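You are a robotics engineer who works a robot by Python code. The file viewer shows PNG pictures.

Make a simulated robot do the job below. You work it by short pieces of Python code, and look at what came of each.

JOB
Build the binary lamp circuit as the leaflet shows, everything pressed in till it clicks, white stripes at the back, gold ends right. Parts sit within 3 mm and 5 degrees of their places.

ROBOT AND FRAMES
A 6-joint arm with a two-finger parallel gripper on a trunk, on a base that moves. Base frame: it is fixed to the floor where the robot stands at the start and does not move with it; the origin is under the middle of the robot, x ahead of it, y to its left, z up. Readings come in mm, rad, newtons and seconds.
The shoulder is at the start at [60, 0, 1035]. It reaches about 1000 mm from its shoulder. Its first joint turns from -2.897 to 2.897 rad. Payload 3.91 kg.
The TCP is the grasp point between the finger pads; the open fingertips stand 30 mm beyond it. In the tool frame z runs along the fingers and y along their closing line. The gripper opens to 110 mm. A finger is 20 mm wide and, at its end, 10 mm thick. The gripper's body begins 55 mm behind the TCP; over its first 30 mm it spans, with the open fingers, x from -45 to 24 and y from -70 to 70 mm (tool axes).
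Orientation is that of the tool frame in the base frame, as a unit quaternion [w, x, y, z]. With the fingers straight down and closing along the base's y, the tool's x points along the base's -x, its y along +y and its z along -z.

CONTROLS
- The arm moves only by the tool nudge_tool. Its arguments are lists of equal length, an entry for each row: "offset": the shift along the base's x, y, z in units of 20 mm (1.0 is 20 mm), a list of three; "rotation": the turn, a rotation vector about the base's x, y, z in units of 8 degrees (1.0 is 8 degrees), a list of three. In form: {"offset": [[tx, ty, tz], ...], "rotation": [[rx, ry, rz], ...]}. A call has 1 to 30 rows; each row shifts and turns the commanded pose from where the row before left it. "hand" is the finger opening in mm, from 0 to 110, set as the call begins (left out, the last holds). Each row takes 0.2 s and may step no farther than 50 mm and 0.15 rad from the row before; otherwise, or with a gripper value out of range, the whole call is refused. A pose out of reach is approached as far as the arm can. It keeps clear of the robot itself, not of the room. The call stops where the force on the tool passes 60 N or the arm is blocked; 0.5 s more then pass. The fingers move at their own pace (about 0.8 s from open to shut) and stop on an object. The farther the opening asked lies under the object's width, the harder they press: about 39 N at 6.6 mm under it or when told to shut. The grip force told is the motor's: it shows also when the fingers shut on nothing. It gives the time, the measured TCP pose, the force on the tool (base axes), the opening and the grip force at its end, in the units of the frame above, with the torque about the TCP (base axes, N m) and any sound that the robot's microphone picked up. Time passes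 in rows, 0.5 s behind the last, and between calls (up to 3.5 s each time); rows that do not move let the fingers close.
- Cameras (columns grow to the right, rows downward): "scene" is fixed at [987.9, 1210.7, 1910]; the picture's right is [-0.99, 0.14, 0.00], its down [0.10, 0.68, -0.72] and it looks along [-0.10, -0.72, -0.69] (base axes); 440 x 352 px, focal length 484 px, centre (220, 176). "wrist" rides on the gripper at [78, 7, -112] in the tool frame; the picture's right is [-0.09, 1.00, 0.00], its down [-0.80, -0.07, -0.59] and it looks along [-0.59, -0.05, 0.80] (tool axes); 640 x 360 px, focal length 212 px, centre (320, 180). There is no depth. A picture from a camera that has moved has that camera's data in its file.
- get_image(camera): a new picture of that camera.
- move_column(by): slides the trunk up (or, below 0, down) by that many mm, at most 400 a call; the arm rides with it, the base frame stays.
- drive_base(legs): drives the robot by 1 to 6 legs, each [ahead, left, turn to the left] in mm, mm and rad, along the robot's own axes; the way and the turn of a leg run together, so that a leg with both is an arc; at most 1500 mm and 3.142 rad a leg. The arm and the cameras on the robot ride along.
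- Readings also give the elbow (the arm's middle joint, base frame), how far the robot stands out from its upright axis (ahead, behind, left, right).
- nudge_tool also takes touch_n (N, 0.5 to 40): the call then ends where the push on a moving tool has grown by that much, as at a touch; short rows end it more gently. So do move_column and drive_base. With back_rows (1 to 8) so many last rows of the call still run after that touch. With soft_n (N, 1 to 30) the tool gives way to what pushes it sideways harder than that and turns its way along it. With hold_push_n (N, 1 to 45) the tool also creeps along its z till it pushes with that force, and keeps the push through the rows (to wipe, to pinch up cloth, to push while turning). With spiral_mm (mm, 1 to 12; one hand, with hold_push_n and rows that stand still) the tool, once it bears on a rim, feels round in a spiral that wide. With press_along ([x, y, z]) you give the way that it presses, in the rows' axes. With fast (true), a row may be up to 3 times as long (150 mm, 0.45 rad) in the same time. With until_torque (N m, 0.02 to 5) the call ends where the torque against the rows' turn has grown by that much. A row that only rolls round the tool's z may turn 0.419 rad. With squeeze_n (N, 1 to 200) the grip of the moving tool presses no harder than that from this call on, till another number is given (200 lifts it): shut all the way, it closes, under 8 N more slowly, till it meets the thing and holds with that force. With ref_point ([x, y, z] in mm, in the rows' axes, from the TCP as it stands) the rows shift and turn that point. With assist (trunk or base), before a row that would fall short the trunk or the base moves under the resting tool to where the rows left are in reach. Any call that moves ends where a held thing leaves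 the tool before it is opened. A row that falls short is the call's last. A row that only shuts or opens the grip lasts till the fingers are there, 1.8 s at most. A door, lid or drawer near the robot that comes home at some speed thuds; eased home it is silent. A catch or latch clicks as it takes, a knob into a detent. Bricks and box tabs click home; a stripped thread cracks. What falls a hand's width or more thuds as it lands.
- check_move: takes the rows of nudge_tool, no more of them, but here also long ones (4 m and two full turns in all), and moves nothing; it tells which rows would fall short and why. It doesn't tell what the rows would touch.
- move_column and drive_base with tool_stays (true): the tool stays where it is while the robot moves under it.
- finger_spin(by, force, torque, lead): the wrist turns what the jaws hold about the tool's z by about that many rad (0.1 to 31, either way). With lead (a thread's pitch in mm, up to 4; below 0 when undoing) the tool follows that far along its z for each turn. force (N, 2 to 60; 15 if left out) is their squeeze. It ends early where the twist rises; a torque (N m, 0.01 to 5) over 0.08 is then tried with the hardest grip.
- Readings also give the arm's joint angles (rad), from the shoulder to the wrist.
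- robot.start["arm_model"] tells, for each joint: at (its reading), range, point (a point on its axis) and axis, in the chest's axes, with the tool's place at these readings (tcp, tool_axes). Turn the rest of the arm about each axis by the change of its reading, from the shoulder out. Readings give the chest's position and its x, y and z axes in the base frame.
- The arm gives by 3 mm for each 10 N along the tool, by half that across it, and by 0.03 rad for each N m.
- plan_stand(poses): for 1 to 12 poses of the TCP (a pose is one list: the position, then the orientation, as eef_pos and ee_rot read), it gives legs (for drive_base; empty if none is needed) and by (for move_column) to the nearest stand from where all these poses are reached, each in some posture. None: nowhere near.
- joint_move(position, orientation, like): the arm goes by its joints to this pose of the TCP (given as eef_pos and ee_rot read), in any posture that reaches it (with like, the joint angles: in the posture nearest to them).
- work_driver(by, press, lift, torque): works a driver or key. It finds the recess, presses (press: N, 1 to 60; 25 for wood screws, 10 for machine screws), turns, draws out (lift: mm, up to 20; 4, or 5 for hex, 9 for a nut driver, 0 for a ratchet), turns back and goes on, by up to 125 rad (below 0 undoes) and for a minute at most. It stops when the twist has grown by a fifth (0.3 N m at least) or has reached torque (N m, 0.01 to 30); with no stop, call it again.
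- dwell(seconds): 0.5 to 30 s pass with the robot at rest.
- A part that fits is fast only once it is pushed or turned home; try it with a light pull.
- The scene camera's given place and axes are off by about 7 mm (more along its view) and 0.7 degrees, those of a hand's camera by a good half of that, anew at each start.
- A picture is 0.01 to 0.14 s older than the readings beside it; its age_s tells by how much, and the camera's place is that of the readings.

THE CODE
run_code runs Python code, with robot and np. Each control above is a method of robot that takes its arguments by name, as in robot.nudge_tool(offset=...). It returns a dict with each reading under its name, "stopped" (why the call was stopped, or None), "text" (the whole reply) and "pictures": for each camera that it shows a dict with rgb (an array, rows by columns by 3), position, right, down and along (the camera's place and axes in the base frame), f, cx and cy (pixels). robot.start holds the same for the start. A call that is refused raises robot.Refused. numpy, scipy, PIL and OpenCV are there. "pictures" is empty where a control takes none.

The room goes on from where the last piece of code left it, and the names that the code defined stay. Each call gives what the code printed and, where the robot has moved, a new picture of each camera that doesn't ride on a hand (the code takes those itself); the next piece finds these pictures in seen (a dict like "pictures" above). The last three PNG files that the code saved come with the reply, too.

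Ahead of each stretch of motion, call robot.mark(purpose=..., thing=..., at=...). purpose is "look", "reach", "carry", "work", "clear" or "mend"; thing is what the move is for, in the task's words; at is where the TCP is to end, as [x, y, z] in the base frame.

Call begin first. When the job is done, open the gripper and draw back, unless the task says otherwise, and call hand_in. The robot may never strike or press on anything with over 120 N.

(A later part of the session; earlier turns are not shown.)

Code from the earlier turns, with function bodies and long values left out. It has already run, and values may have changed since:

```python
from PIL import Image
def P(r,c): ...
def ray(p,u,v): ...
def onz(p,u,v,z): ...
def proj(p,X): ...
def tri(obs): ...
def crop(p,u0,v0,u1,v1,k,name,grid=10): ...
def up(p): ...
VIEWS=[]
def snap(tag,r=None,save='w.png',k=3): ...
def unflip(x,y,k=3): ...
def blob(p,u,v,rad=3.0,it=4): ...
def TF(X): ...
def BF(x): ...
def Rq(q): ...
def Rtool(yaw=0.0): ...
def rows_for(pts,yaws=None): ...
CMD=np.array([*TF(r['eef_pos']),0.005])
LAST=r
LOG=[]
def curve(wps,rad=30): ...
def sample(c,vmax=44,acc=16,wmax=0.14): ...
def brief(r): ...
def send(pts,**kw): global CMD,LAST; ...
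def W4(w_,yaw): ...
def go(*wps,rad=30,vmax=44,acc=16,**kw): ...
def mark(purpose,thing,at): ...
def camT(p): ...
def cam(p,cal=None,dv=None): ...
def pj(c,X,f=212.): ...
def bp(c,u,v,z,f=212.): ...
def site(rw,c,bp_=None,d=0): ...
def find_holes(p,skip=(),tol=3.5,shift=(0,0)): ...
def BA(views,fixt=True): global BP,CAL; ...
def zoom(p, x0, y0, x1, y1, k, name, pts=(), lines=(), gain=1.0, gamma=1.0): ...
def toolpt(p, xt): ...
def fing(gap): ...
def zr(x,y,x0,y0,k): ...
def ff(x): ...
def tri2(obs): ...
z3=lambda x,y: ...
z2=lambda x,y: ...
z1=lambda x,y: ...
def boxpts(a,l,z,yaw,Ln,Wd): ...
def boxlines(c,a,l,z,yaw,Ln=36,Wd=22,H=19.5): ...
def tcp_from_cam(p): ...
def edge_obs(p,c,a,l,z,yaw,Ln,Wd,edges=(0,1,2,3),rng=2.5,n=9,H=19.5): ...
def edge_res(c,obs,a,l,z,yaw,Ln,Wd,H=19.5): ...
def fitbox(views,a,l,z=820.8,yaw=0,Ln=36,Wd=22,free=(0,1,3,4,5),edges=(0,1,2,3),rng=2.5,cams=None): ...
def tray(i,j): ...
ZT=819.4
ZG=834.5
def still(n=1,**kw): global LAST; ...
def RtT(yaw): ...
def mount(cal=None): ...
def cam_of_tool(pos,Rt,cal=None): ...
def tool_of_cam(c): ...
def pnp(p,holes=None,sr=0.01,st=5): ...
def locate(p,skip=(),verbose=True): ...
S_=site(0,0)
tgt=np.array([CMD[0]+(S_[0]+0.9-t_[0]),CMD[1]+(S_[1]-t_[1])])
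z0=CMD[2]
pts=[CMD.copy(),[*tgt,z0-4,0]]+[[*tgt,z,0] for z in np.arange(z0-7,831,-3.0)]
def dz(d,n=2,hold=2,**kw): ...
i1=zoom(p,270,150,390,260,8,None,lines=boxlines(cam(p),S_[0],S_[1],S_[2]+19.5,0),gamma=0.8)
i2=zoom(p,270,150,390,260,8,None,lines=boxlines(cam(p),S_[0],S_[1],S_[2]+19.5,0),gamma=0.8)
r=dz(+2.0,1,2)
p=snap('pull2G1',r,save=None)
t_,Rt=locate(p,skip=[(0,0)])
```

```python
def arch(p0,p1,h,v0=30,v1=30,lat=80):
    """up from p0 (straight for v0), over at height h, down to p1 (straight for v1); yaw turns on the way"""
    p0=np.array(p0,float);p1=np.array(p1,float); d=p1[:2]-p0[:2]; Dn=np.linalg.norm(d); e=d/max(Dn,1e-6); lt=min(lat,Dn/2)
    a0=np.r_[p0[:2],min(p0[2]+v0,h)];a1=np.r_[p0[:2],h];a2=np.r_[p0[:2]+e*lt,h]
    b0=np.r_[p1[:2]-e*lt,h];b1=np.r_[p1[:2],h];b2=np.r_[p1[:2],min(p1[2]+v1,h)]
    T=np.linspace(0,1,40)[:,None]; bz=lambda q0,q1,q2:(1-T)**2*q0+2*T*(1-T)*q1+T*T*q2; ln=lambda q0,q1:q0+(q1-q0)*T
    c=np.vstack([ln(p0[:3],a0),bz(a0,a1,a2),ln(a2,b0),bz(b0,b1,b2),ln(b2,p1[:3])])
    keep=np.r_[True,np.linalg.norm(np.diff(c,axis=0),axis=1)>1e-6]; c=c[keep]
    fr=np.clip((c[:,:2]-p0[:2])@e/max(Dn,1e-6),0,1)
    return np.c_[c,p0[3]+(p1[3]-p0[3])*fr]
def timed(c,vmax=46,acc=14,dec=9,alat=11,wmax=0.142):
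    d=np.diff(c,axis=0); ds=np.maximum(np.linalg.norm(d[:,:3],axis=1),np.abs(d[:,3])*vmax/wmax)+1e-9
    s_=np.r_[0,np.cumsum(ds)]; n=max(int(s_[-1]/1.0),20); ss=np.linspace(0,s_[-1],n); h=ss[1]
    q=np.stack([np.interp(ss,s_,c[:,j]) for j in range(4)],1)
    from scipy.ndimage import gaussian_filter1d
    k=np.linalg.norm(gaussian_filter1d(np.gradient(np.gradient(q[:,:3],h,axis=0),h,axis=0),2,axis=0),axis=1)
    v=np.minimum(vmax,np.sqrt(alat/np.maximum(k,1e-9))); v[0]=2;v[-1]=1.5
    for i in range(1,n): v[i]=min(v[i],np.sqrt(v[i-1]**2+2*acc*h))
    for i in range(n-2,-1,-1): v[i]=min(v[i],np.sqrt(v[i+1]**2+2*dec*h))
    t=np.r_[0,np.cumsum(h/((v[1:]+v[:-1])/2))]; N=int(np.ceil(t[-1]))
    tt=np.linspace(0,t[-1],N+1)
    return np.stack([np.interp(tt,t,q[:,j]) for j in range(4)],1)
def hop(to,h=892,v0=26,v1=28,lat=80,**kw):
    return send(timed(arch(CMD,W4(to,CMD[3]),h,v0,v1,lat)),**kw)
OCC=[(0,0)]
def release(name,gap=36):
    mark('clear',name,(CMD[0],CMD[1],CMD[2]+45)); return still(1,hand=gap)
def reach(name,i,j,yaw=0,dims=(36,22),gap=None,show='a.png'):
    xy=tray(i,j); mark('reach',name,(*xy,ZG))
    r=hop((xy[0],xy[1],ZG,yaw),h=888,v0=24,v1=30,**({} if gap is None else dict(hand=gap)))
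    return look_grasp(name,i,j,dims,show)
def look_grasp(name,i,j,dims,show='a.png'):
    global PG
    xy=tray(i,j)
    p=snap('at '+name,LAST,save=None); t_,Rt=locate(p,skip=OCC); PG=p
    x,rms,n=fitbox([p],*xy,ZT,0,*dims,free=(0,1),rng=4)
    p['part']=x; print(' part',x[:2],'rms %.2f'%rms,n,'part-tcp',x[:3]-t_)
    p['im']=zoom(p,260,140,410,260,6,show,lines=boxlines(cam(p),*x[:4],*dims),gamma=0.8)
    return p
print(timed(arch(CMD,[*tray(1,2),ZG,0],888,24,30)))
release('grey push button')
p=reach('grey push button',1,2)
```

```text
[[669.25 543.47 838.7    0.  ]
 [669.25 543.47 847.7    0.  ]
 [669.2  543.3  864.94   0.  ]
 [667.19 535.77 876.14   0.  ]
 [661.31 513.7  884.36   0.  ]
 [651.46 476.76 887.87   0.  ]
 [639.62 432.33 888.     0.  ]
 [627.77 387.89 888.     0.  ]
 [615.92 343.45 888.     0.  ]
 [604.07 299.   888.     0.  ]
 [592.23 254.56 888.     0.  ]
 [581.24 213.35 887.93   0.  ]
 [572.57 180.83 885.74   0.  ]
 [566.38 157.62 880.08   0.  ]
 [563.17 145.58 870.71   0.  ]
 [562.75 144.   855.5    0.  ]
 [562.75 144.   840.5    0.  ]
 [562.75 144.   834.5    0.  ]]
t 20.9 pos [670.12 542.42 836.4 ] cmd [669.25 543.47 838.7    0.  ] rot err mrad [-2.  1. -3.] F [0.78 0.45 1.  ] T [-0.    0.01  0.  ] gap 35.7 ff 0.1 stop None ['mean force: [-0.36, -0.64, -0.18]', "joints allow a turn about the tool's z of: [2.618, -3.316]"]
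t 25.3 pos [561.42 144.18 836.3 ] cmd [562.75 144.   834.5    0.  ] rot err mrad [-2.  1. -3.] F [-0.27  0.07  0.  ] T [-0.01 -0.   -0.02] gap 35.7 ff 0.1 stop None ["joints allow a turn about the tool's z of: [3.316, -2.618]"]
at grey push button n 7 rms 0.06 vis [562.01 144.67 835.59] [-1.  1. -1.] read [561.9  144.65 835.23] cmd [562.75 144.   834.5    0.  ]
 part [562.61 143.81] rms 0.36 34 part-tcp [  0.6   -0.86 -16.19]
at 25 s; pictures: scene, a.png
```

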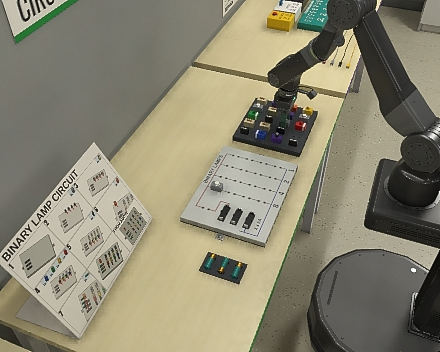

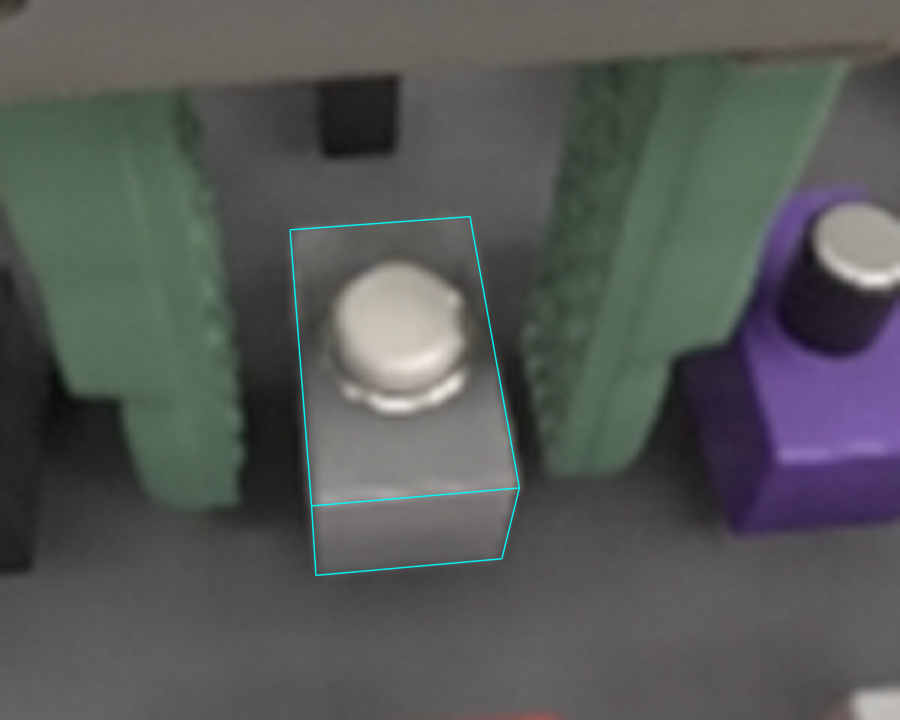

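```python
def inhand(p,dzp,dims=(36,22),a0=0,edges=(0,2,4)):
    t_=p['tcp']; x,rms,n=fitbox([p],t_[0]+a0,t_[1],t_[2]+dzp,0,*dims,free=(0,),edges=edges,rng=3)
    return x[0]-t_[0],rms,n
for tag in('hovG1','touchG1'):
    q=[v for v in VIEWS if v['tag']==tag][0]; print(tag,[inhand(q,-14.7,edges=e) for e in[(0,),(2,),(4,),(0,2,4)]])
def carry(name,rw,c,dims=(36,22),yaw=0,show='b.png',flip=False):
    global HELD,PH
    r=still(1,hand=0)
    p=snap('grip '+name,r,save=None); t_,Rt=locate(p,skip=OCC)
    off=PG['part'][:3]-(t_+PG['tcp'])/2; off[2]=PG['part'][2]-t_[2]
    if flip: off[0]=-off[0]
    HELD=dict(name=name,off=off,site=(rw,c),dims=dims,zs=821.5-off[2]); print(' held',off,'seat z',HELD['zs'])
    if r['finger_gap']<dims[1]-4 or r['finger_gap']>dims[1]+1.5: print('BAD GRIP'); return None
    S_=site(rw,c); mark('carry',name,(S_[0],S_[1],HELD['zs']))
    r=hop((S_[0]-off[0]+0.3,S_[1],HELD['zs']+17,yaw),h=894,v0=24,v1=14)
    return hover_look(show)
def hover_look(show='b.png'):
    global PH
    off,dims=HELD['off'],HELD['dims']; S_=site(*HELD['site'])
    p=snap('hov '+HELD['name'],LAST,save=None); t_,Rt=locate(p,skip=OCC+[HELD['site']]); PH=p
    print(' site',S_,'inhand',[np.round(inhand(p,off[2],dims,off[0],e),2) for e in[(0,),(2,),(4,)]])
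    p['im']=zoom(p,260,140,410,260,6,show,lines=boxlines(cam(p),t_[0]+off[0],t_[1],t_[2]+off[2],0,*dims),pts=[(u_,v_) for _,u_,v_ in p['holes']],gamma=0.8)
    return p
p=carry('grey push button',0,1)
```

```text
hovG1 [(np.float64(-0.8797796481927662), np.float64(0.07917794493834049), 9), (np.float64(0.9825038183156494), np.float64(0.23598819645545008), 9), (np.float64(-0.6277470317936604), np.float64(0.14282505472656234), 7), (np.float64(-0.7294369403334713), np.float64(0.25926622019094), 17)]
touchG1 [(np.float64(-0.48957733427766925), np.float64(0.04800503993412287), 9), (np.float64(1.0328631790303007), np.float64(0.23115993726463693), 9), (np.float64(-0.4162642805648602), np.float64(0.112125629590111), 9), (np.float64(-0.447155171405484), np.float64(0.09740440861337654), 18)]
t 26.1 pos [561.93 143.89 836.6 ] cmd [562.75 144.   834.5    0.  ] rot err mrad [-1.  4. -3.] F [-0.47  0.42  0.8 ] T [-0.01 -0.03 -0.05] gap 21.0 ff 39.0 stop None ['mean force: [0.17, -0.19, -0.15]', "joints allow a turn about the tool's z of: [3.316, -2.618]"]
grip grey push button n 7 rms 0.07 vis [562.43 144.04 836.37] [-1.  3. -1.] read [562.49 143.02 836.29] cmd [562.75 144.   834.5    0.  ]
 held [  0.39  -0.54 -16.97] seat z 838.4723851616449
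t 30.0 pos [666.88 484.99 857.5 ] cmd [668.17 485.44 855.47   0.  ] rot err mrad [-2.  1. -3.] F [ 0.63 -0.1   0.  ] T [-0.01  0.02 -0.01] gap 21.0 ff 38.8 stop None ["joints allow a turn about the tool's z of: [2.618, -3.316]"]
hov grey push button n 15 rms 0.19 vis [666.9  485.34 856.3 ] [-2.  2. -0.] read [666.94 486.46 854.87] cmd [668.17 485.44 855.47   0.  ]
 site [668.26 485.44 800.43] inhand [array([0.57, 0.76, 8.  ]), array([1.97, 0.3 , 9.  ]), array([0.68, 0.46, 8.  ])]
at 30 s; pictures: scene, b.png
```

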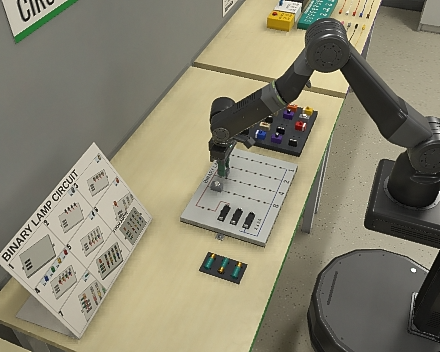

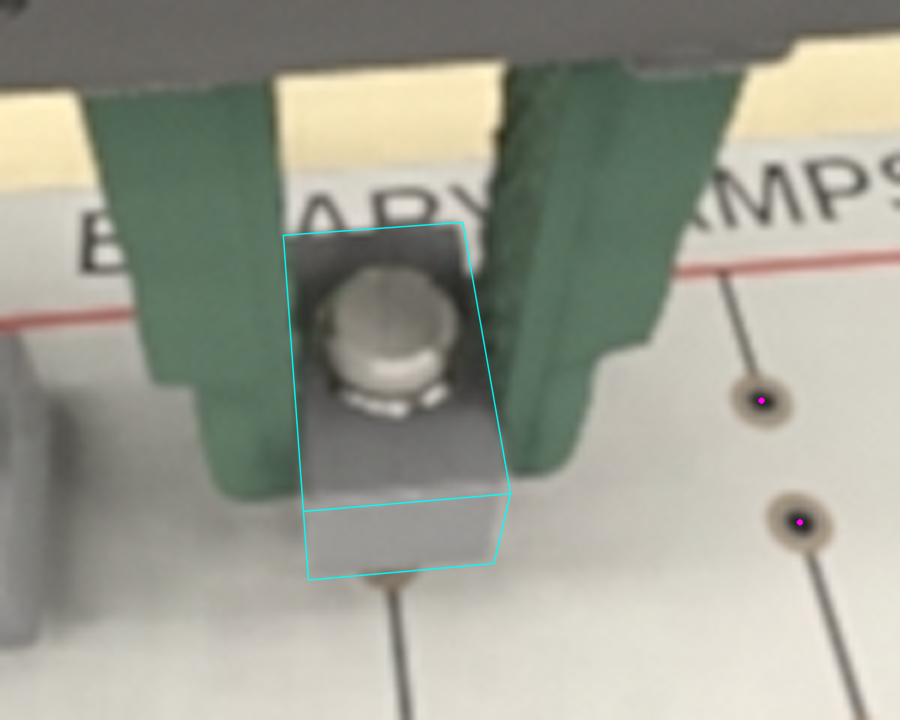

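```python
def press(force=12,pull=2.2,show='c.png',da=0,dl=0,depth=10):
    global CMD,LAST
    name,off,dims,zs=HELD['name'],HELD['off'],HELD['dims'],HELD['zs']; S_=site(*HELD['site']); t_=PH['tcp']
    tgt=np.array([CMD[0]+(S_[0]-off[0]-t_[0])+da,CMD[1]+(S_[1]-t_[1])+dl]); print(' corr',tgt-CMD[:2])
    mark('work',name,(S_[0],S_[1],zs)); z0=CMD[2]; y=CMD[3]
    pts=[CMD.copy(),[*tgt,z0-3,y]]+[[*tgt,z,y] for z in np.arange(z0-7,zs-depth,-3.5)]
    zl=pts[-1][2]; pts+=[[*tgt,zl+pull,y]]*3
    r=send(pts,touch_n=force,back_rows=3)
    p=snap('seat '+name,r,save=None); t2,Rt=locate(p,skip=OCC+[HELD['site']])
    CMD[2]=t2[2]+pull+0.3
    heard='heard' in r['text']; fz=r['contact_force'][2]
    ok=heard and abs(t2[2]-zs)<1.6 and fz<-1.5
    print(' SEAT',name,'heard',heard,'z-zs %.2f'%(t2[2]-zs),'pull',fz,'tool-site',t2[:2]-S_[:2],'OK' if ok else 'CHECK')
    p['im']=zoom(p,260,140,410,260,6,show,lines=boxlines(cam(p),S_[0],S_[1],821.5,0,*dims,H=20.5),gamma=0.8)
    if ok: OCC.append(HELD['site'])
    return ok
ok=press(); print(LAST['text'])
```

```text
corr [0.98 0.1 ]
t 32.6 pos [669.01 486.09 839.1 ] cmd [669.15 485.54 833.17   0.  ] rot err mrad [-1.  4. -3.] F [-4.39  3.82  3.2 ] T [ 0.08  0.1  -0.03] gap 21.0 ff 39.7 stop None ['mean force: [-1.26, 4.32, 3.16]', "joints allow a turn about the tool's z of: [2.618, -3.316]", 'a touch in row 8; it went on from row 9', 'heard: snap']
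seat grey push button n 14 rms 0.14 vis [667.48 485.39 838.58] [-1.  6. -1.] read [667.74 485.93 836.72] cmd [669.15 485.54 833.17   0.  ]
 SEAT grey push button heard True z-zs 0.11 pull 3.2 tool-site [-0.78 -0.04] CHECK
clock: 32.6
eef_pos: [822.2, 88.6, 839.1]
ee_rot: [-0.002, 0.259, 0.966, 0.0]
contact_force: [-1.9, 5.5, 3.2]
mean force: [-1.26, 4.32, 3.16]
ft_torque: [0.12, 0.05, -0.03]
finger_gap: 21.0
finger_force: 39.7
joint angles: [-0.291, 0.986, 0.0, 1.279, 0.002, 0.88, 0.297]
elbow: [599.1, 206.8, 1316.5]
joints allow a turn about the tool's z of: [2.618, -3.316]
a touch in row 8; it went on from row 9
trunk travel left (down, up): [-450.0, 90.0]
robot x, y, heading: [225.0, 310.1, -0.516]
stands out: [677.0, 280.0, 280.0, 280.0]
chest position: [224.0, 309.5, 1034.9]
chest axes: [[0.8694, -0.494, -0.001], [0.494, 0.8694, -0.0009], [0.0013, 0.0003, 1.0]]
heard: snap
at 33 s; pictures: scene, c.png
```

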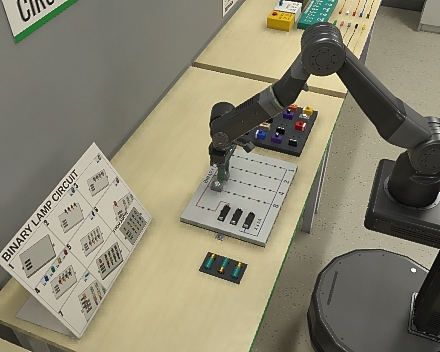

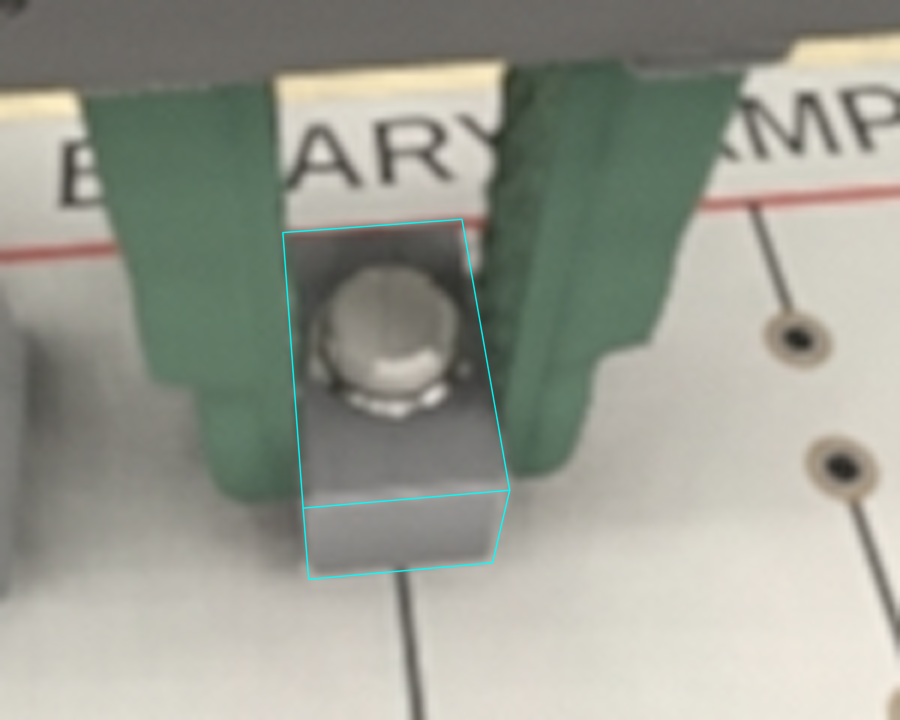

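```python
CMD[2]=838.7
r=dz(+2.8,1,2)
p=snap('pullG2',r,save=None); t_,Rt=locate(p,skip=OCC+[(0,1)])
```

```text
t 33.3 pos [668.96 486.18 839.1 ] cmd [669.15 485.54 841.5    0.  ] rot err mrad [-1.  4. -3.] F [-3.2   1.97 -4.9 ] T [ 0.11  0.04 -0.01] gap 21.0 ff 39.2 stop None ['mean force: [-1.53, 3.52, -3.94]', "joints allow a turn about the tool's z of: [2.618, -3.316]"]
pullG2 n 15 rms 0.17 vis [667.5  485.39 838.57] [-1.  6. -1.] read [667.75 485.99 836.8 ] cmd [669.15 485.54 841.5    0.  ]
at 33 s; pictures: scene
```

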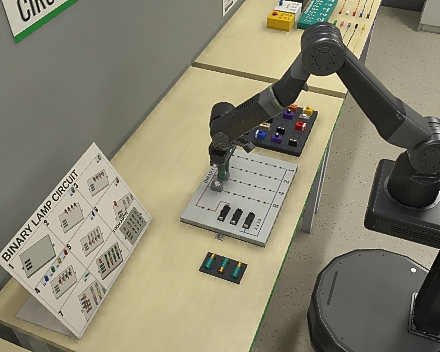

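```python
OCC.append((0,1))
def cycle(name,prev,i,j,rw,c,dims=(36,22),gap=36,rgap=36):
    release(prev,rgap)
    p=reach(name,i,j,dims=dims,gap=(gap if gap!=rgap else None),show=None)
    e=p['part'][:3]-p['tcp']
    if abs(e[0])>3 or abs(e[1])>2.6 or np.linalg.norm(p['part'][:2]-tray(i,j))>2.2 or LAST['stopped']:
        Image.fromarray(p['im']).save('a.png'); print('HALT at grasp'); return False
    h=carry(name,rw,c,dims,show=None)
    if h is None or len(h['holes'])<5 or np.linalg.norm(h['tcp'][:2]-site(rw,c)[:2])>5:
        Image.fromarray(VIEWS[-1]['rgb'][::-1,::-1]).save('a.png'); print('HALT at hover'); return False
    ok=press(pull=2.8,depth=17,show=None)
    Image.fromarray(np.hstack([p['im'],h['im'],VIEWS[-1]['im']])).resize((2025,540)).save('cyc_%d_%d.png'%(rw,c))
    return ok
ok=cycle('grey push button','grey push button',0,3,0,2)
```

```text
t 34.5 pos [668.81 486.44 839.3 ] cmd [669.15 485.54 841.5    0.  ] rot err mrad [-3.  5. -3.] F [ 0.45  0.03 -0.2 ] T [0. 0. 0.] gap 35.6 ff 0.1 stop None ['mean force: [-0.21, -0.05, -0.14]', "joints allow a turn about the tool's z of: [2.618, -3.316]"]
t 39.1 pos [501.33  95.39 834.9 ] cmd [502.7  94.  834.5   0. ] rot err mrad [-1.  4. -3.] F [-0.5   0.06  0.2 ] T [ 0.    0.01 -0.02] gap 35.6 ff 0.1 stop None ["joints allow a turn about the tool's z of: [3.491, -2.443]"]
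at grey push button n 5 rms 0.08 vis [501.02  94.86 834.33] [-0.  5. -3.] read [500.81  94.66 833.42] cmd [502.7  94.  834.5   0. ]
 part [501.91  94.  ] rms 0.40 31 part-tcp [  0.89  -0.86 -14.93]
t 39.9 pos [501.02  95.33 835.1 ] cmd [502.7  94.  834.5   0. ] rot err mrad [-1.  4. -3.] F [-0.5  -3.75  0.3 ] T [-0.09  0.05  0.01] gap 20.9 ff 38.9 stop None ['mean force: [0.04, 0.26, 0.32]', "joints allow a turn about the tool's z of: [3.491, -2.443]"]
grip grey push button n 5 rms 0.13 vis [500.75  94.5  834.55] [ 1.  6. -2.] read [500.59  94.62 833.53] cmd [502.7  94.  834.5   0. ]
 held [  1.03  -0.68 -15.15] seat z 836.6508204626663
t 44.2 pos [666.77 428.31 854.2 ] cmd [667.44 428.58 853.65   0.  ] rot err mrad [-1.  2.  1.] F [-0.26  0.66  0.3 ] T [ 0.01 -0.03  0.01] gap 20.9 ff 38.8 stop None ["joints allow a turn about the tool's z of: [2.793, -3.142]"]
hov grey push button n 12 rms 0.10 vis [666.39 428.71 854.85] [-1.  2. -1.] read [665.83 428.49 854.65] cmd [667.44 428.58 853.65   0.  ]
 site [668.16 428.58 800.43] inhand [array([1.11, 0.16, 9.  ]), array([2.46, 0.25, 9.  ]), array([1.51, 0.25, 8.  ])]
 corr [ 0.75 -0.13]
t 47.0 pos [666.85 427.78 837.5 ] cmd [668.19 428.46 824.95   0.  ] rot err mrad [1. 2. 1.] F [ 2.96  3.89 -6.8 ] T [0.04 0.14 0.03] gap 20.9 ff 38.7 stop None ['mean force: [4.06, 2.32, -4.87]', "joints allow a turn about the tool's z of: [2.793, -3.142]", 'a touch in row 8; it went on from row 10', 'heard: snap']
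seat grey push button n 12 rms 0.13 vis [666.3  428.49 837.15] [ 1.  4. -1.] read [666.63 428.6  837.05] cmd [668.19 428.46 824.95   0.  ]
 SEAT grey push button heard True z-zs 0.50 pull -6.8 tool-site [-1.87 -0.09] OK
at 47 s; pictures: scene
```

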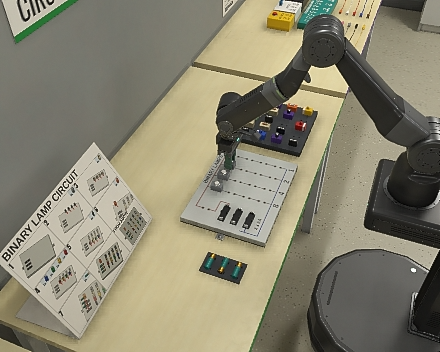

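View /workdir/runs/start0/cyc_0_2.png

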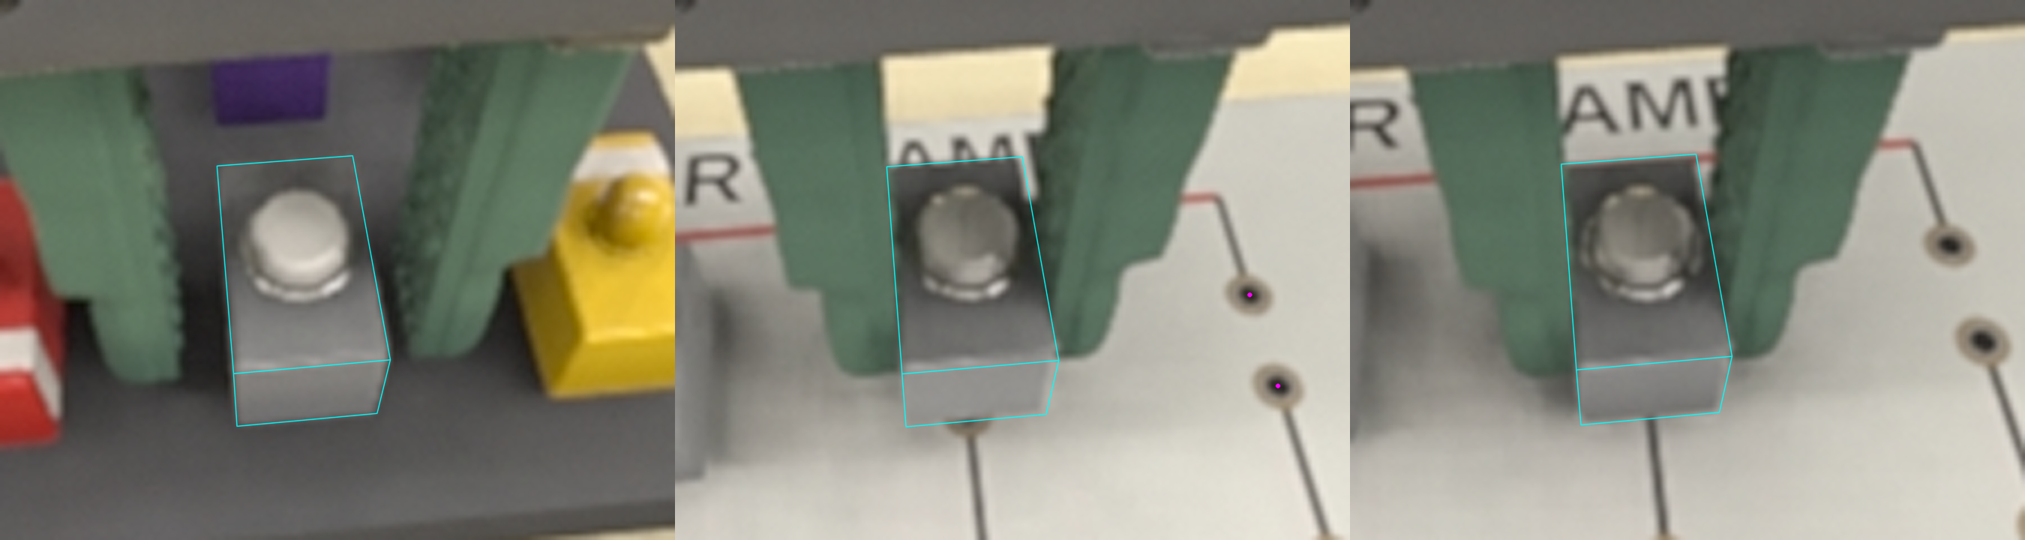

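```python
def cycle(name,prev,i,j,rw,c,dims=(36,22),gap=36,rgap=36):
    release(prev,rgap)
    p=reach(name,i,j,dims=dims,gap=(gap if gap!=rgap else None),show=None)
    e=p['part'][:3]-p['tcp']
    if abs(e[0])>3.2 or abs(e[1])>2.6 or np.linalg.norm(p['part'][:2]-tray(i,j))>2.5 or LAST['stopped']:
        Image.fromarray(p['im']).save('a.png'); print('HALT at grasp'); return False
    return finish(name,rw,c,dims)
def finish(name,rw,c,dims=(36,22),flip=False):
    p=PG; h=carry(name,rw,c,dims,show=None,flip=flip)
    if h is None or len(h['holes'])<5 or np.linalg.norm(h['tcp'][:2]-site(rw,c)[:2])>5.5:
        Image.fromarray(VIEWS[-1]['rgb'][::-1,::-1]).save('a.png'); print('HALT at hover'); return False
    ok=press(pull=2.8,depth=17,show=None,da=-0.3)
    Image.fromarray(np.hstack([p['im'],h['im'],VIEWS[-1]['im']])).resize((1500,400),Image.LANCZOS).save('cyc_%d_%d.png'%(rw,c))
    return ok
ok=cycle('grey push button','grey push button',3,3,0,3)
```

```text
t 48.2 pos [666.63 427.77 837.7 ] cmd [668.19 428.46 840.25   0.  ] rot err mrad [ 2.  7. -3.] F [-0.07 -0.27  0.  ] T [-0.01 -0.02  0.  ] gap 35.6 ff 0.1 stop None ['mean force: [0.58, 0.12, -0.35]', "joints allow a turn about the tool's z of: [2.793, -3.142]"]
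t 52.4 pos [682.35  94.59 833.7 ] cmd [682.85  94.   834.5    0.  ] rot err mrad [ 5.  5. -3.] F [ 0.1  -0.17 -0.1 ] T [-0.02 -0.02 -0.01] gap 35.6 ff 0.1 stop None ["joints allow a turn about the tool's z of: [3.316, -2.618]"]
at grey push button n 0 rms -1.00 vis [682.47  94.44 832.64] [ 2.  7. -1.] read [682.47  94.44 832.64] cmd [682.85  94.   834.5    0.  ]
 part [681.84  93.31] rms 0.51 36 part-tcp [ -0.63  -1.13 -13.24]
t 53.2 pos [682.86  94.3  833.7 ] cmd [682.85  94.   834.5    0.  ] rot err mrad [ 0.  6. -3.] F [ 0.21 -1.38  0.1 ] T [-0.05  0.01 -0.03] gap 20.8 ff 38.9 stop None ['mean force: [-0.32, -0.42, 0.15]', "joints allow a turn about the tool's z of: [3.316, -2.618]"]
grip grey push button n 0 rms -1.00 vis [683.64  94.31 832.08] [ 4.  6. -2.] read [683.64  94.31 832.08] cmd [682.85  94.   834.5    0.  ]
 held [ -1.21  -1.06 -12.68] seat z 834.1759676237783
t 57.1 pos [666.25 369.56 850.9 ] cmd [669.58 371.72 851.18   0.  ] rot err mrad [ 0.  6. -3.] F [ 0.03 -1.25  1.7 ] T [-0.06 -0.01  0.04] gap 20.8 ff 38.6 stop None ["joints allow a turn about the tool's z of: [2.793, -2.967]"]
hov grey push button n 8 rms 0.13 vis [666.42 370.79 851.15] [ 1.  6. -2.] read [667.51 371.72 850.74] cmd [669.58 371.72 851.18   0.  ]
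 site [668.07 371.72 800.43] inhand [array([-2.18,  0.09,  9.  ]), array([0.13, 0.24, 9.  ]), array([-1.49,  0.1 ,  8.  ])]
 corr [2.56 0.93]
t 59.7 pos [669.61 372.75 835.9 ] cmd [672.14 372.65 822.48   0.  ] rot err mrad [ 5.  3. -5.] F [ 0.38 -5.08 -4.6 ] T [-0.05  0.02 -0.01] gap 20.8 ff 38.2 stop None ['mean force: [-1.8, -5.57, -4.1]', "joints allow a turn about the tool's z of: [2.793, -2.967]", 'a touch in row 7; it went on from row 10', 'heard: snap']
seat grey push button n 6 rms 0.13 vis [668.88 371.51 835.32] [ 5.  4. -4.] read [669.65 371.84 834.56] cmd [672.14 372.65 822.48   0.  ]
 SEAT grey push button heard True z-zs 1.15 pull -4.6 tool-site [ 0.81 -0.21] OK
at 60 s; pictures: scene, cyc_0_3.png
```

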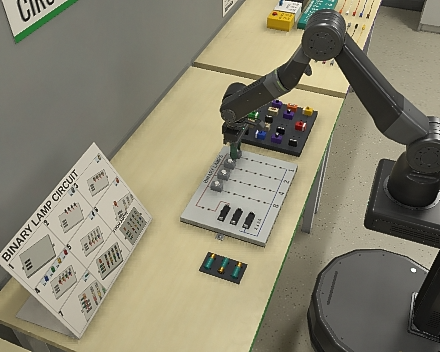

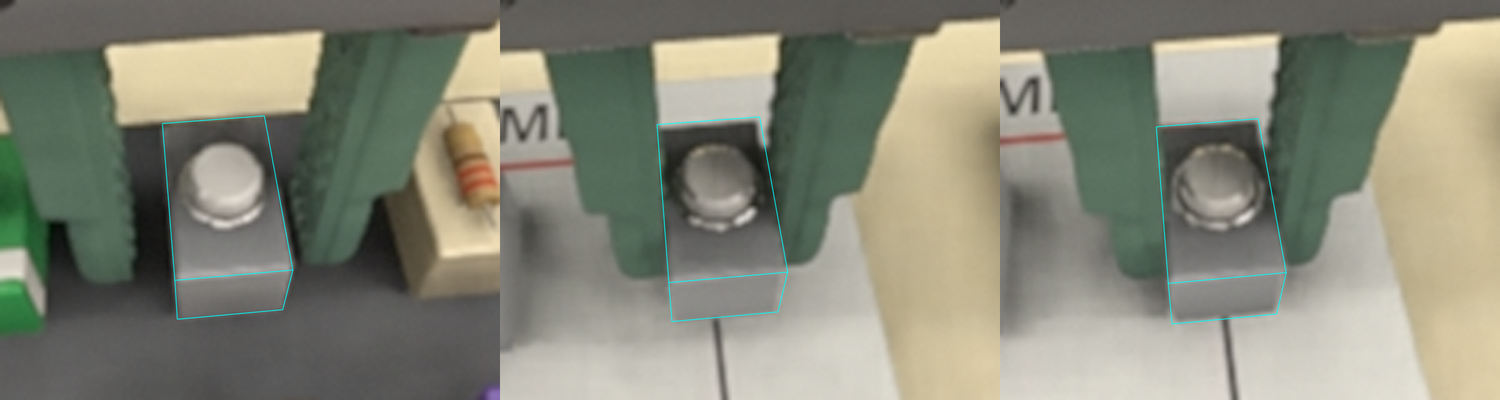

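```python
ok=cycle('resistor','grey push button',2,1,1,0)
if ok: ok=cycle('resistor','resistor',3,1,1,1)
```

```text
t 61.4 pos [669.01 372.18 836.2 ] cmd [672.14 372.65 838.42   0.  ] rot err mrad [ 7.  6. -7.] F [ 0.82 -0.22  0.  ] T [-0.    0.02 -0.02] gap 35.7 ff 0.1 stop None ['mean force: [0.45, -0.64, -0.03]', "joints allow a turn about the tool's z of: [2.793, -2.967]"]
t 64.5 pos [620.22 192.21 834.9 ] cmd [622.8 194.  834.5   0. ] rot err mrad [-1.  2. -5.] F [ 1.03 -0.79  0.3 ] T [-0.01  0.02  0.  ] gap 35.7 ff 0.0 stop None ["joints allow a turn about the tool's z of: [3.142, -2.793]"]
at resistor n 2 rms -1.00 vis [622.14 193.27 833.49] [-0.  4. -4.] read [622.14 193.27 833.49] cmd [622.8 194.  834.5   0. ]
 part [622.51 193.56] rms 0.20 36 part-tcp [  0.37   0.3  -14.09]
t 65.3 pos [619.94 192.29 835.1 ] cmd [622.8 194.  834.5   0. ] rot err mrad [-1.  2. -5.] F [-0.75  0.49 -0.2 ] T [-0.02  0.01 -0.02] gap 20.7 ff 38.3 stop None ['mean force: [0.17, 0.19, -0.25]', "joints allow a turn about the tool's z of: [3.142, -2.793]"]
grip resistor n 3 rms -1.00 vis [621.76 193.41 833.61] [ 1.  5. -4.] read [621.76 193.41 833.61] cmd [622.8 194.  834.5   0. ]
 held [  0.56   0.23 -14.21] seat z 835.714491267016
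t 68.7 pos [616.3  542.78 852.2 ] cmd [618.23 542.38 852.71   0.  ] rot err mrad [-3.  3. -5.] F [1.07 0.15 0.2 ] T [ 0.05 -0.04  0.01] gap 20.7 ff 38.9 stop None ["joints allow a turn about the tool's z of: [2.443, -3.316]"]
hov resistor n 17 rms 0.15 vis [616.08 541.99 851.12] [-2.  3. -4.] read [615.84 542.62 850.83] cmd [618.23 542.38 852.71   0.  ]
 site [618.49 542.38 800.43] inhand [array([0.84, 0.25, 9.  ]), array([1.88, 0.19, 9.  ]), array([0.89, 0.16, 9.  ])]
 corr [1.55 0.38]
t 71.3 pos [618.   542.83 837.2 ] cmd [619.78 542.76 824.01   0.  ] rot err mrad [-3.  3. -5.] F [-1.73 -1.8  -7.7 ] T [ 0.06 -0.03  0.03] gap 20.7 ff 38.9 stop None ['mean force: [-2.62, -0.17, -6.66]', "joints allow a turn about the tool's z of: [2.443, -3.316]", 'a touch in row 7; it went on from row 10', 'heard: snap']
seat resistor n 15 rms 0.15 vis [617.22 542.43 836.48] [-3.  5. -4.] read [617.86 544.64 836.46] cmd [619.78 542.76 824.01   0.  ]
 SEAT resistor heard True z-zs 0.77 pull -7.7 tool-site [-1.26  0.05] OK
t 73.0 pos [618.09 542.88 839.7 ] cmd [619.78 542.76 839.58   0.  ] rot err mrad [-5.  5. -9.] F [0.33 0.42 0.5 ] T [ 0.01  0.02 -0.01] gap 35.9 ff 0.2 stop None ['mean force: [-0.28, -0.8, -0.27]', "joints allow a turn about the tool's z of: [2.443, -3.316]", 'heard: pop']
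t 76.7 pos [681.42 191.25 833.7 ] cmd [682.85 194.   834.5    0.  ] rot err mrad [-3.  5. -9.] F [-0.53 -0.08  0.4 ] T [ 0.01  0.03 -0.02] gap 35.9 ff 0.0 stop None ["joints allow a turn about the tool's z of: [3.142, -2.793]"]
at resistor n 0 rms -1.00 vis [682.26 192.43 833.16] [-3.  6. -3.] read [682.26 192.43 833.16] cmd [682.85 194.   834.5    0.  ]
 part [682.66 193.02] rms 0.38 36 part-tcp [  0.4    0.59 -13.76]
t 77.4 pos [681.17 190.88 833.9 ] cmd [682.85 194.   834.5    0.  ] rot err mrad [-1.  2.  1.] F [0.01 1.39 1.  ] T [0.05 0.01 0.  ] gap 20.8 ff 38.9 stop None ['mean force: [0.4, 0.27, 0.69]', "joints allow a turn about the tool's z of: [3.142, -2.793]"]
grip resistor n 0 rms -1.00 vis [682.61 192.66 833.11] [1. 1. 3.] read [682.61 192.66 833.11] cmd [682.85 194.   834.5    0.  ]
 held [  0.22   0.47 -13.71] seat z 835.2143188067757
t 80.6 pos [617.97 485.63 852.5 ] cmd [618.47 485.52 852.21   0.  ] rot err mrad [-2.  1.  1.] F [ 0.14  0.77 -0.2 ] T [-0.02  0.01  0.02] gap 20.5 ff 39.0 stop None ["joints allow a turn about the tool's z of: [2.618, -3.316]"]
hov resistor n 15 rms 0.21 vis [616.67 485.42 851.7 ] [-1.  2.  3.] read [617.84 485.67 852.57] cmd [618.47 485.52 852.21   0.  ]
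 site [618.39 485.52 800.43] inhand [array([0.39, 0.17, 8.  ]), array([1.77, 0.18, 9.  ]), array([0.69, 0.1 , 9.  ])]
 corr [1.19 0.11]
t 83.2 pos [616.56 486.08 837.4 ] cmd [619.66 485.63 823.51   0.  ] rot err mrad [-2.  1.  1.] F [ 1.08 -0.07 -6.2 ] T [ 0.04 -0.09 -0.01] gap 20.5 ff 38.9 stop None ['mean force: [0.08, -0.54, -6.01]', "joints allow a turn about the tool's z of: [2.618, -3.316]", 'a touch in row 7; it went on from row 10', 'heard: snap']
seat resistor n 15 rms 0.20 vis [616.86 485.48 836.6 ] [-0. -0.  3.] read [617.57 485.47 837.  ] cmd [619.66 485.63 823.51   0.  ]
 SEAT resistor heard True z-zs 1.38 pull -6.2 tool-site [-1.53 -0.04] OK
at 83 s; pictures: scene, cyc_1_0.png, cyc_1_1.png
```

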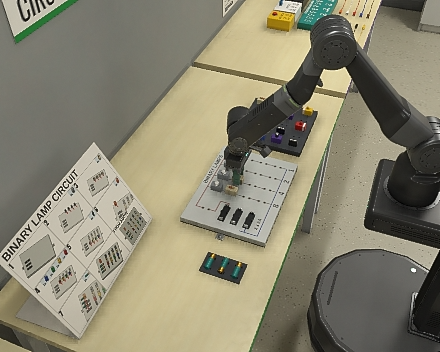

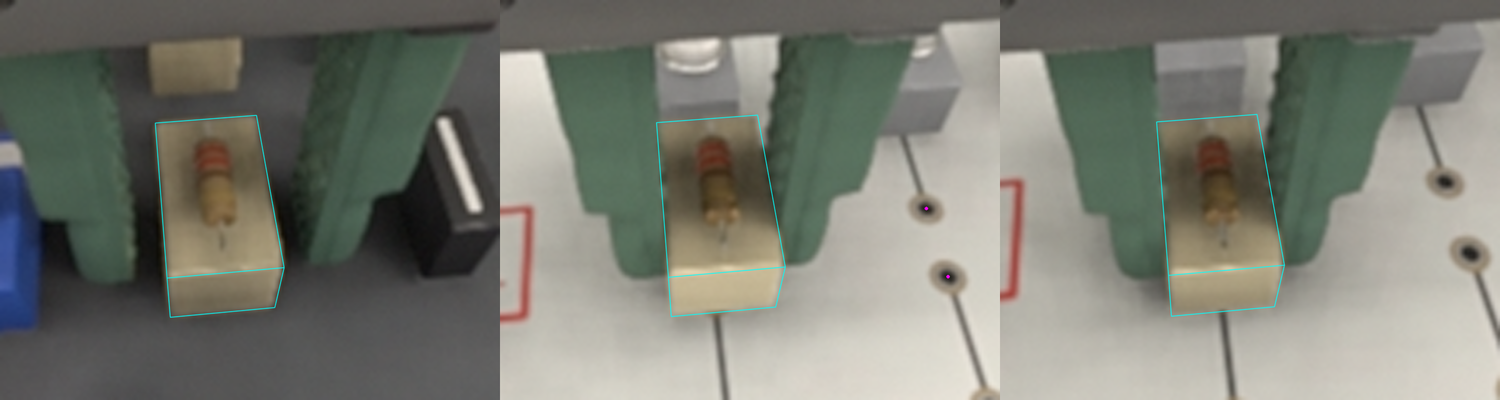

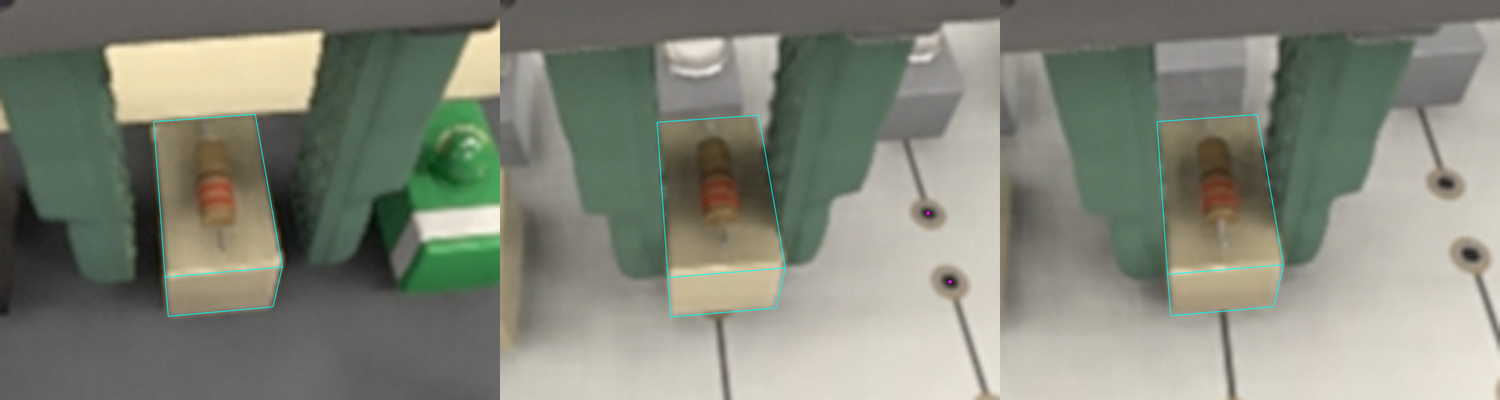

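```python
p=snap('chk',LAST,save=None); t_,Rt=locate(p,skip=OCC)
c=cam(p)
zoom(p,150,130,440,270,6,'a.png',lines=sum([boxlines(c,*site(*s_)[:2],821.5,0,H=20.5) for s_ in[(1,0),(1,1),(0,0),(0,2)]],[]),gamma=0.8)
print([ (l_['clock'],[x for x in l_['text'].split('\n') if 'heard' in x]) for l_ in LOG if 'heard' in l_['text']])
print(LOG[-1].keys())
```

```text
chk n 15 rms 0.20 vis [616.87 485.48 836.6 ] [-0. -0.  3.] read [617.57 485.47 837.  ] cmd [619.66 485.63 839.7    0.  ]
[(16.5, ['heard: snap']), (32.6, ['heard: snap']), (47.0, ['heard: snap']), (59.7, ['heard: snap']), (71.3, ['heard: snap']), (73.0, ['heard: pop']), (83.2, ['heard: snap'])]
dict_keys(['stopped', 'text', 'clock', 'eef_pos', 'ee_rot', 'contact_force', 'mean force', 'ft_torque', 'finger_gap', 'finger_force', 'joint angles', 'elbow', "joints allow a turn about the tool's z of", 'a touch in row 7; it went on from row 10', 'trunk travel left (down, up)', 'robot x, y, heading', 'stands out', 'chest position', 'chest axes', 'heard', 'pictures'])
at 83 s; pictures: a.png
```

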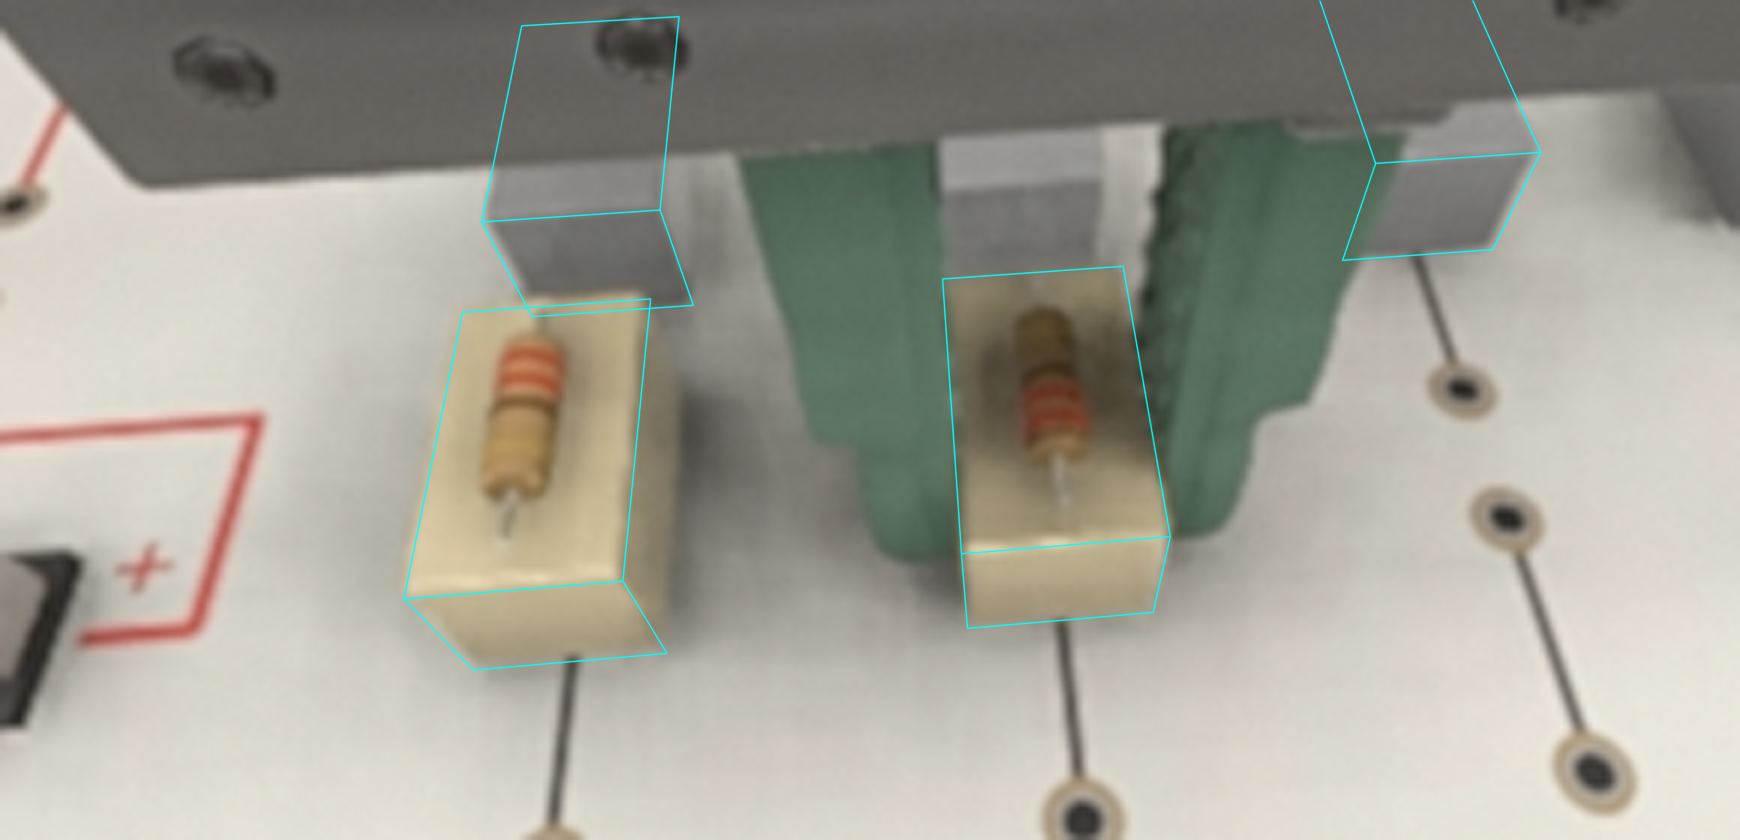

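```python
mark('clear','resistor',(CMD[0],CMD[1],CMD[2]+30))
r=dz(-2.4,1,0)
r=still(1,hand=36)
assert 'heard' not in r and 'heard' not in LOG[-2]
S_=site(1,0); mark('mend','resistor',(S_[0],S_[1],837))
r=hop((S_[0]+0.5,S_[1],837.5),h=872,v0=22,v1=22)
p=snap('re-res',r,save=None); t_,Rt=locate(p,skip=OCC); PG=p
x,rms,n=fitbox([p],S_[0],S_[1],822.5,0,36,22,free=(0,1),rng=4); p['part']=x; print(x,x[:3]-t_)
p['im']=zoom(p,260,140,410,260,6,'a.png',lines=boxlines(cam(p),*x[:4]),gamma=0.8)
```

```text
t 83.6 pos [616.56 486.08 837.4 ] cmd [619.66 485.63 837.3    0.  ] rot err mrad [-2.  1.  1.] F [-2.35 -1.12 -1.3 ] T [ 0.04 -0.08  0.04] gap 20.5 ff 38.8 stop None ["joints allow a turn about the tool's z of: [2.618, -3.316]"]
t 84.5 pos [617.59 485.29 837.7 ] cmd [619.66 485.63 837.3    0.  ] rot err mrad [-2.  1.  1.] F [ 0.31  0.06 -0.1 ] T [ 0.01  0.03 -0.01] gap 35.5 ff 0.0 stop None ['mean force: [-1.32, 0.08, -0.16]', "joints allow a turn about the tool's z of: [2.618, -3.316]"]
t 86.8 pos [617.41 541.45 836.4 ] cmd [618.99 542.38 837.5    0.  ] rot err mrad [-2.  1.  1.] F [ 0.66 -0.54  0.3 ] T [-0.04 -0.02  0.02] gap 35.5 ff 0.1 stop None ["joints allow a turn about the tool's z of: [2.443, -3.316]"]
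re-res n 13 rms 0.19 vis [617.47 541.51 835.69] [-1.  1.  3.] read [618.24 543.38 835.88] cmd [618.99 542.38 837.5    0.  ]
[619.46 542.55 822.5    0.    36.    22.  ] [  1.99   1.04 -13.19]
at 87 s; pictures: scene, a.png
```

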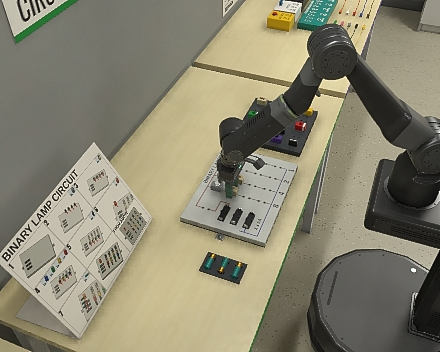

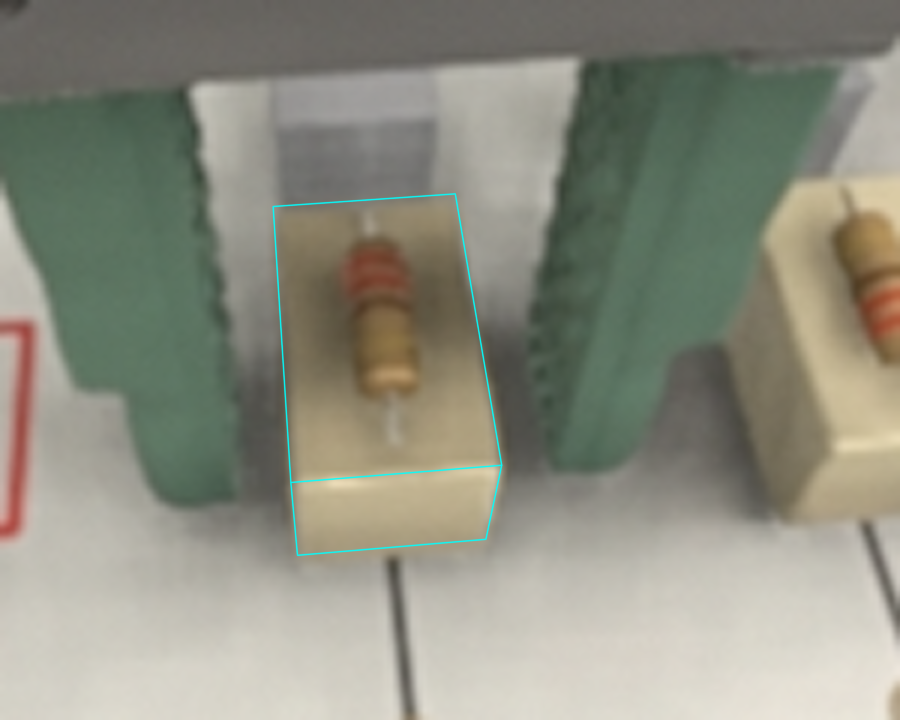

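```python
OCC.remove((1,0))
def press(force=12,pull=1.8,show=None,da=0,dl=0,depth=17,purpose='work',ztol=2.0):
    global CMD,LAST
    name,off,dims,zs=HELD['name'],HELD['off'],HELD['dims'],HELD['zs']; S_=site(*HELD['site']); t_=PH['tcp']
    tgt=np.array([CMD[0]+(S_[0]-off[0]-t_[0])+da,CMD[1]+(S_[1]-t_[1])+dl]); print(' corr',tgt-CMD[:2])
    mark(purpose,name,(S_[0],S_[1],zs)); z0=CMD[2]; y=CMD[3]
    pts=[CMD.copy(),[*tgt,z0-3,y]]+[[*tgt,z,y] for z in np.arange(z0-7,zs-depth,-3.5)]
    zl=pts[-1][2]; pts+=[[*tgt,zl+pull,y]]*3
    r=send(pts,touch_n=force,back_rows=3)
    p=snap('seat '+name,r,save=None); t2,Rt=locate(p,skip=OCC+[HELD['site']])
    CMD[2]=t2[2]+pull+0.3
    heard=str(r.get('heard')); fz=r['mean force'][2]
    ok='snap' in heard and 'pop' not in heard and abs(t2[2]-zs-0.5)<ztol and fz<-0.8
    print(' SEAT',name,'heard',heard,'z-zs %.2f'%(t2[2]-zs),'pull',fz,'tool-site',t2[:2]-S_[:2],'OK' if ok else 'CHECK')
    p['im']=zoom(p,260,140,410,260,6,show,lines=boxlines(cam(p),S_[0],S_[1],821.5,0,*dims,H=20.5),gamma=0.8)
    if ok: OCC.append(HELD['site'])
    return ok
r=still(1,hand=0)
mark('mend','resistor',(S_[0],S_[1],850))
r=go((CMD[0],CMD[1],CMD[2]+13),acc=5)
HELD=dict(name='resistor',off=np.array([1.3,0,-13.4]),site=(1,0),dims=(36,22),zs=834.8)
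h=hover_look('a.png')
```

```text
t 88.0 pos [617.33 541.99 836.7 ] cmd [618.99 542.38 837.5    0.  ] rot err mrad [-2.  1.  1.] F [-1.03  0.79  0.7 ] T [ 0.03  0.02 -0.02] gap 20.7 ff 38.8 stop None ['mean force: [0.33, 0.3, -0.19]', "joints allow a turn about the tool's z of: [2.443, -3.316]"]
t 89.0 pos [618.7  541.62 849.9 ] cmd [618.99 542.38 850.5    0.  ] rot err mrad [-2.  1.  1.] F [ 0.09  0.05 -0.1 ] T [-0.03  0.03 -0.04] gap 20.7 ff 39.5 stop None ["joints allow a turn about the tool's z of: [2.443, -3.316]"]
hov resistor n 16 rms 0.19 vis [617.84 540.9  850.3 ] [-2.  1.  3.] read [618.05 540.72 849.99] cmd [618.99 542.38 850.5    0.  ]
 site [618.49 542.38 800.43] inhand [array([3.28, 0.42, 9.  ]), array([2.29, 0.2 , 9.  ]), array([1.14, 0.11, 9.  ])]
at 89 s; pictures: scene, a.png
```

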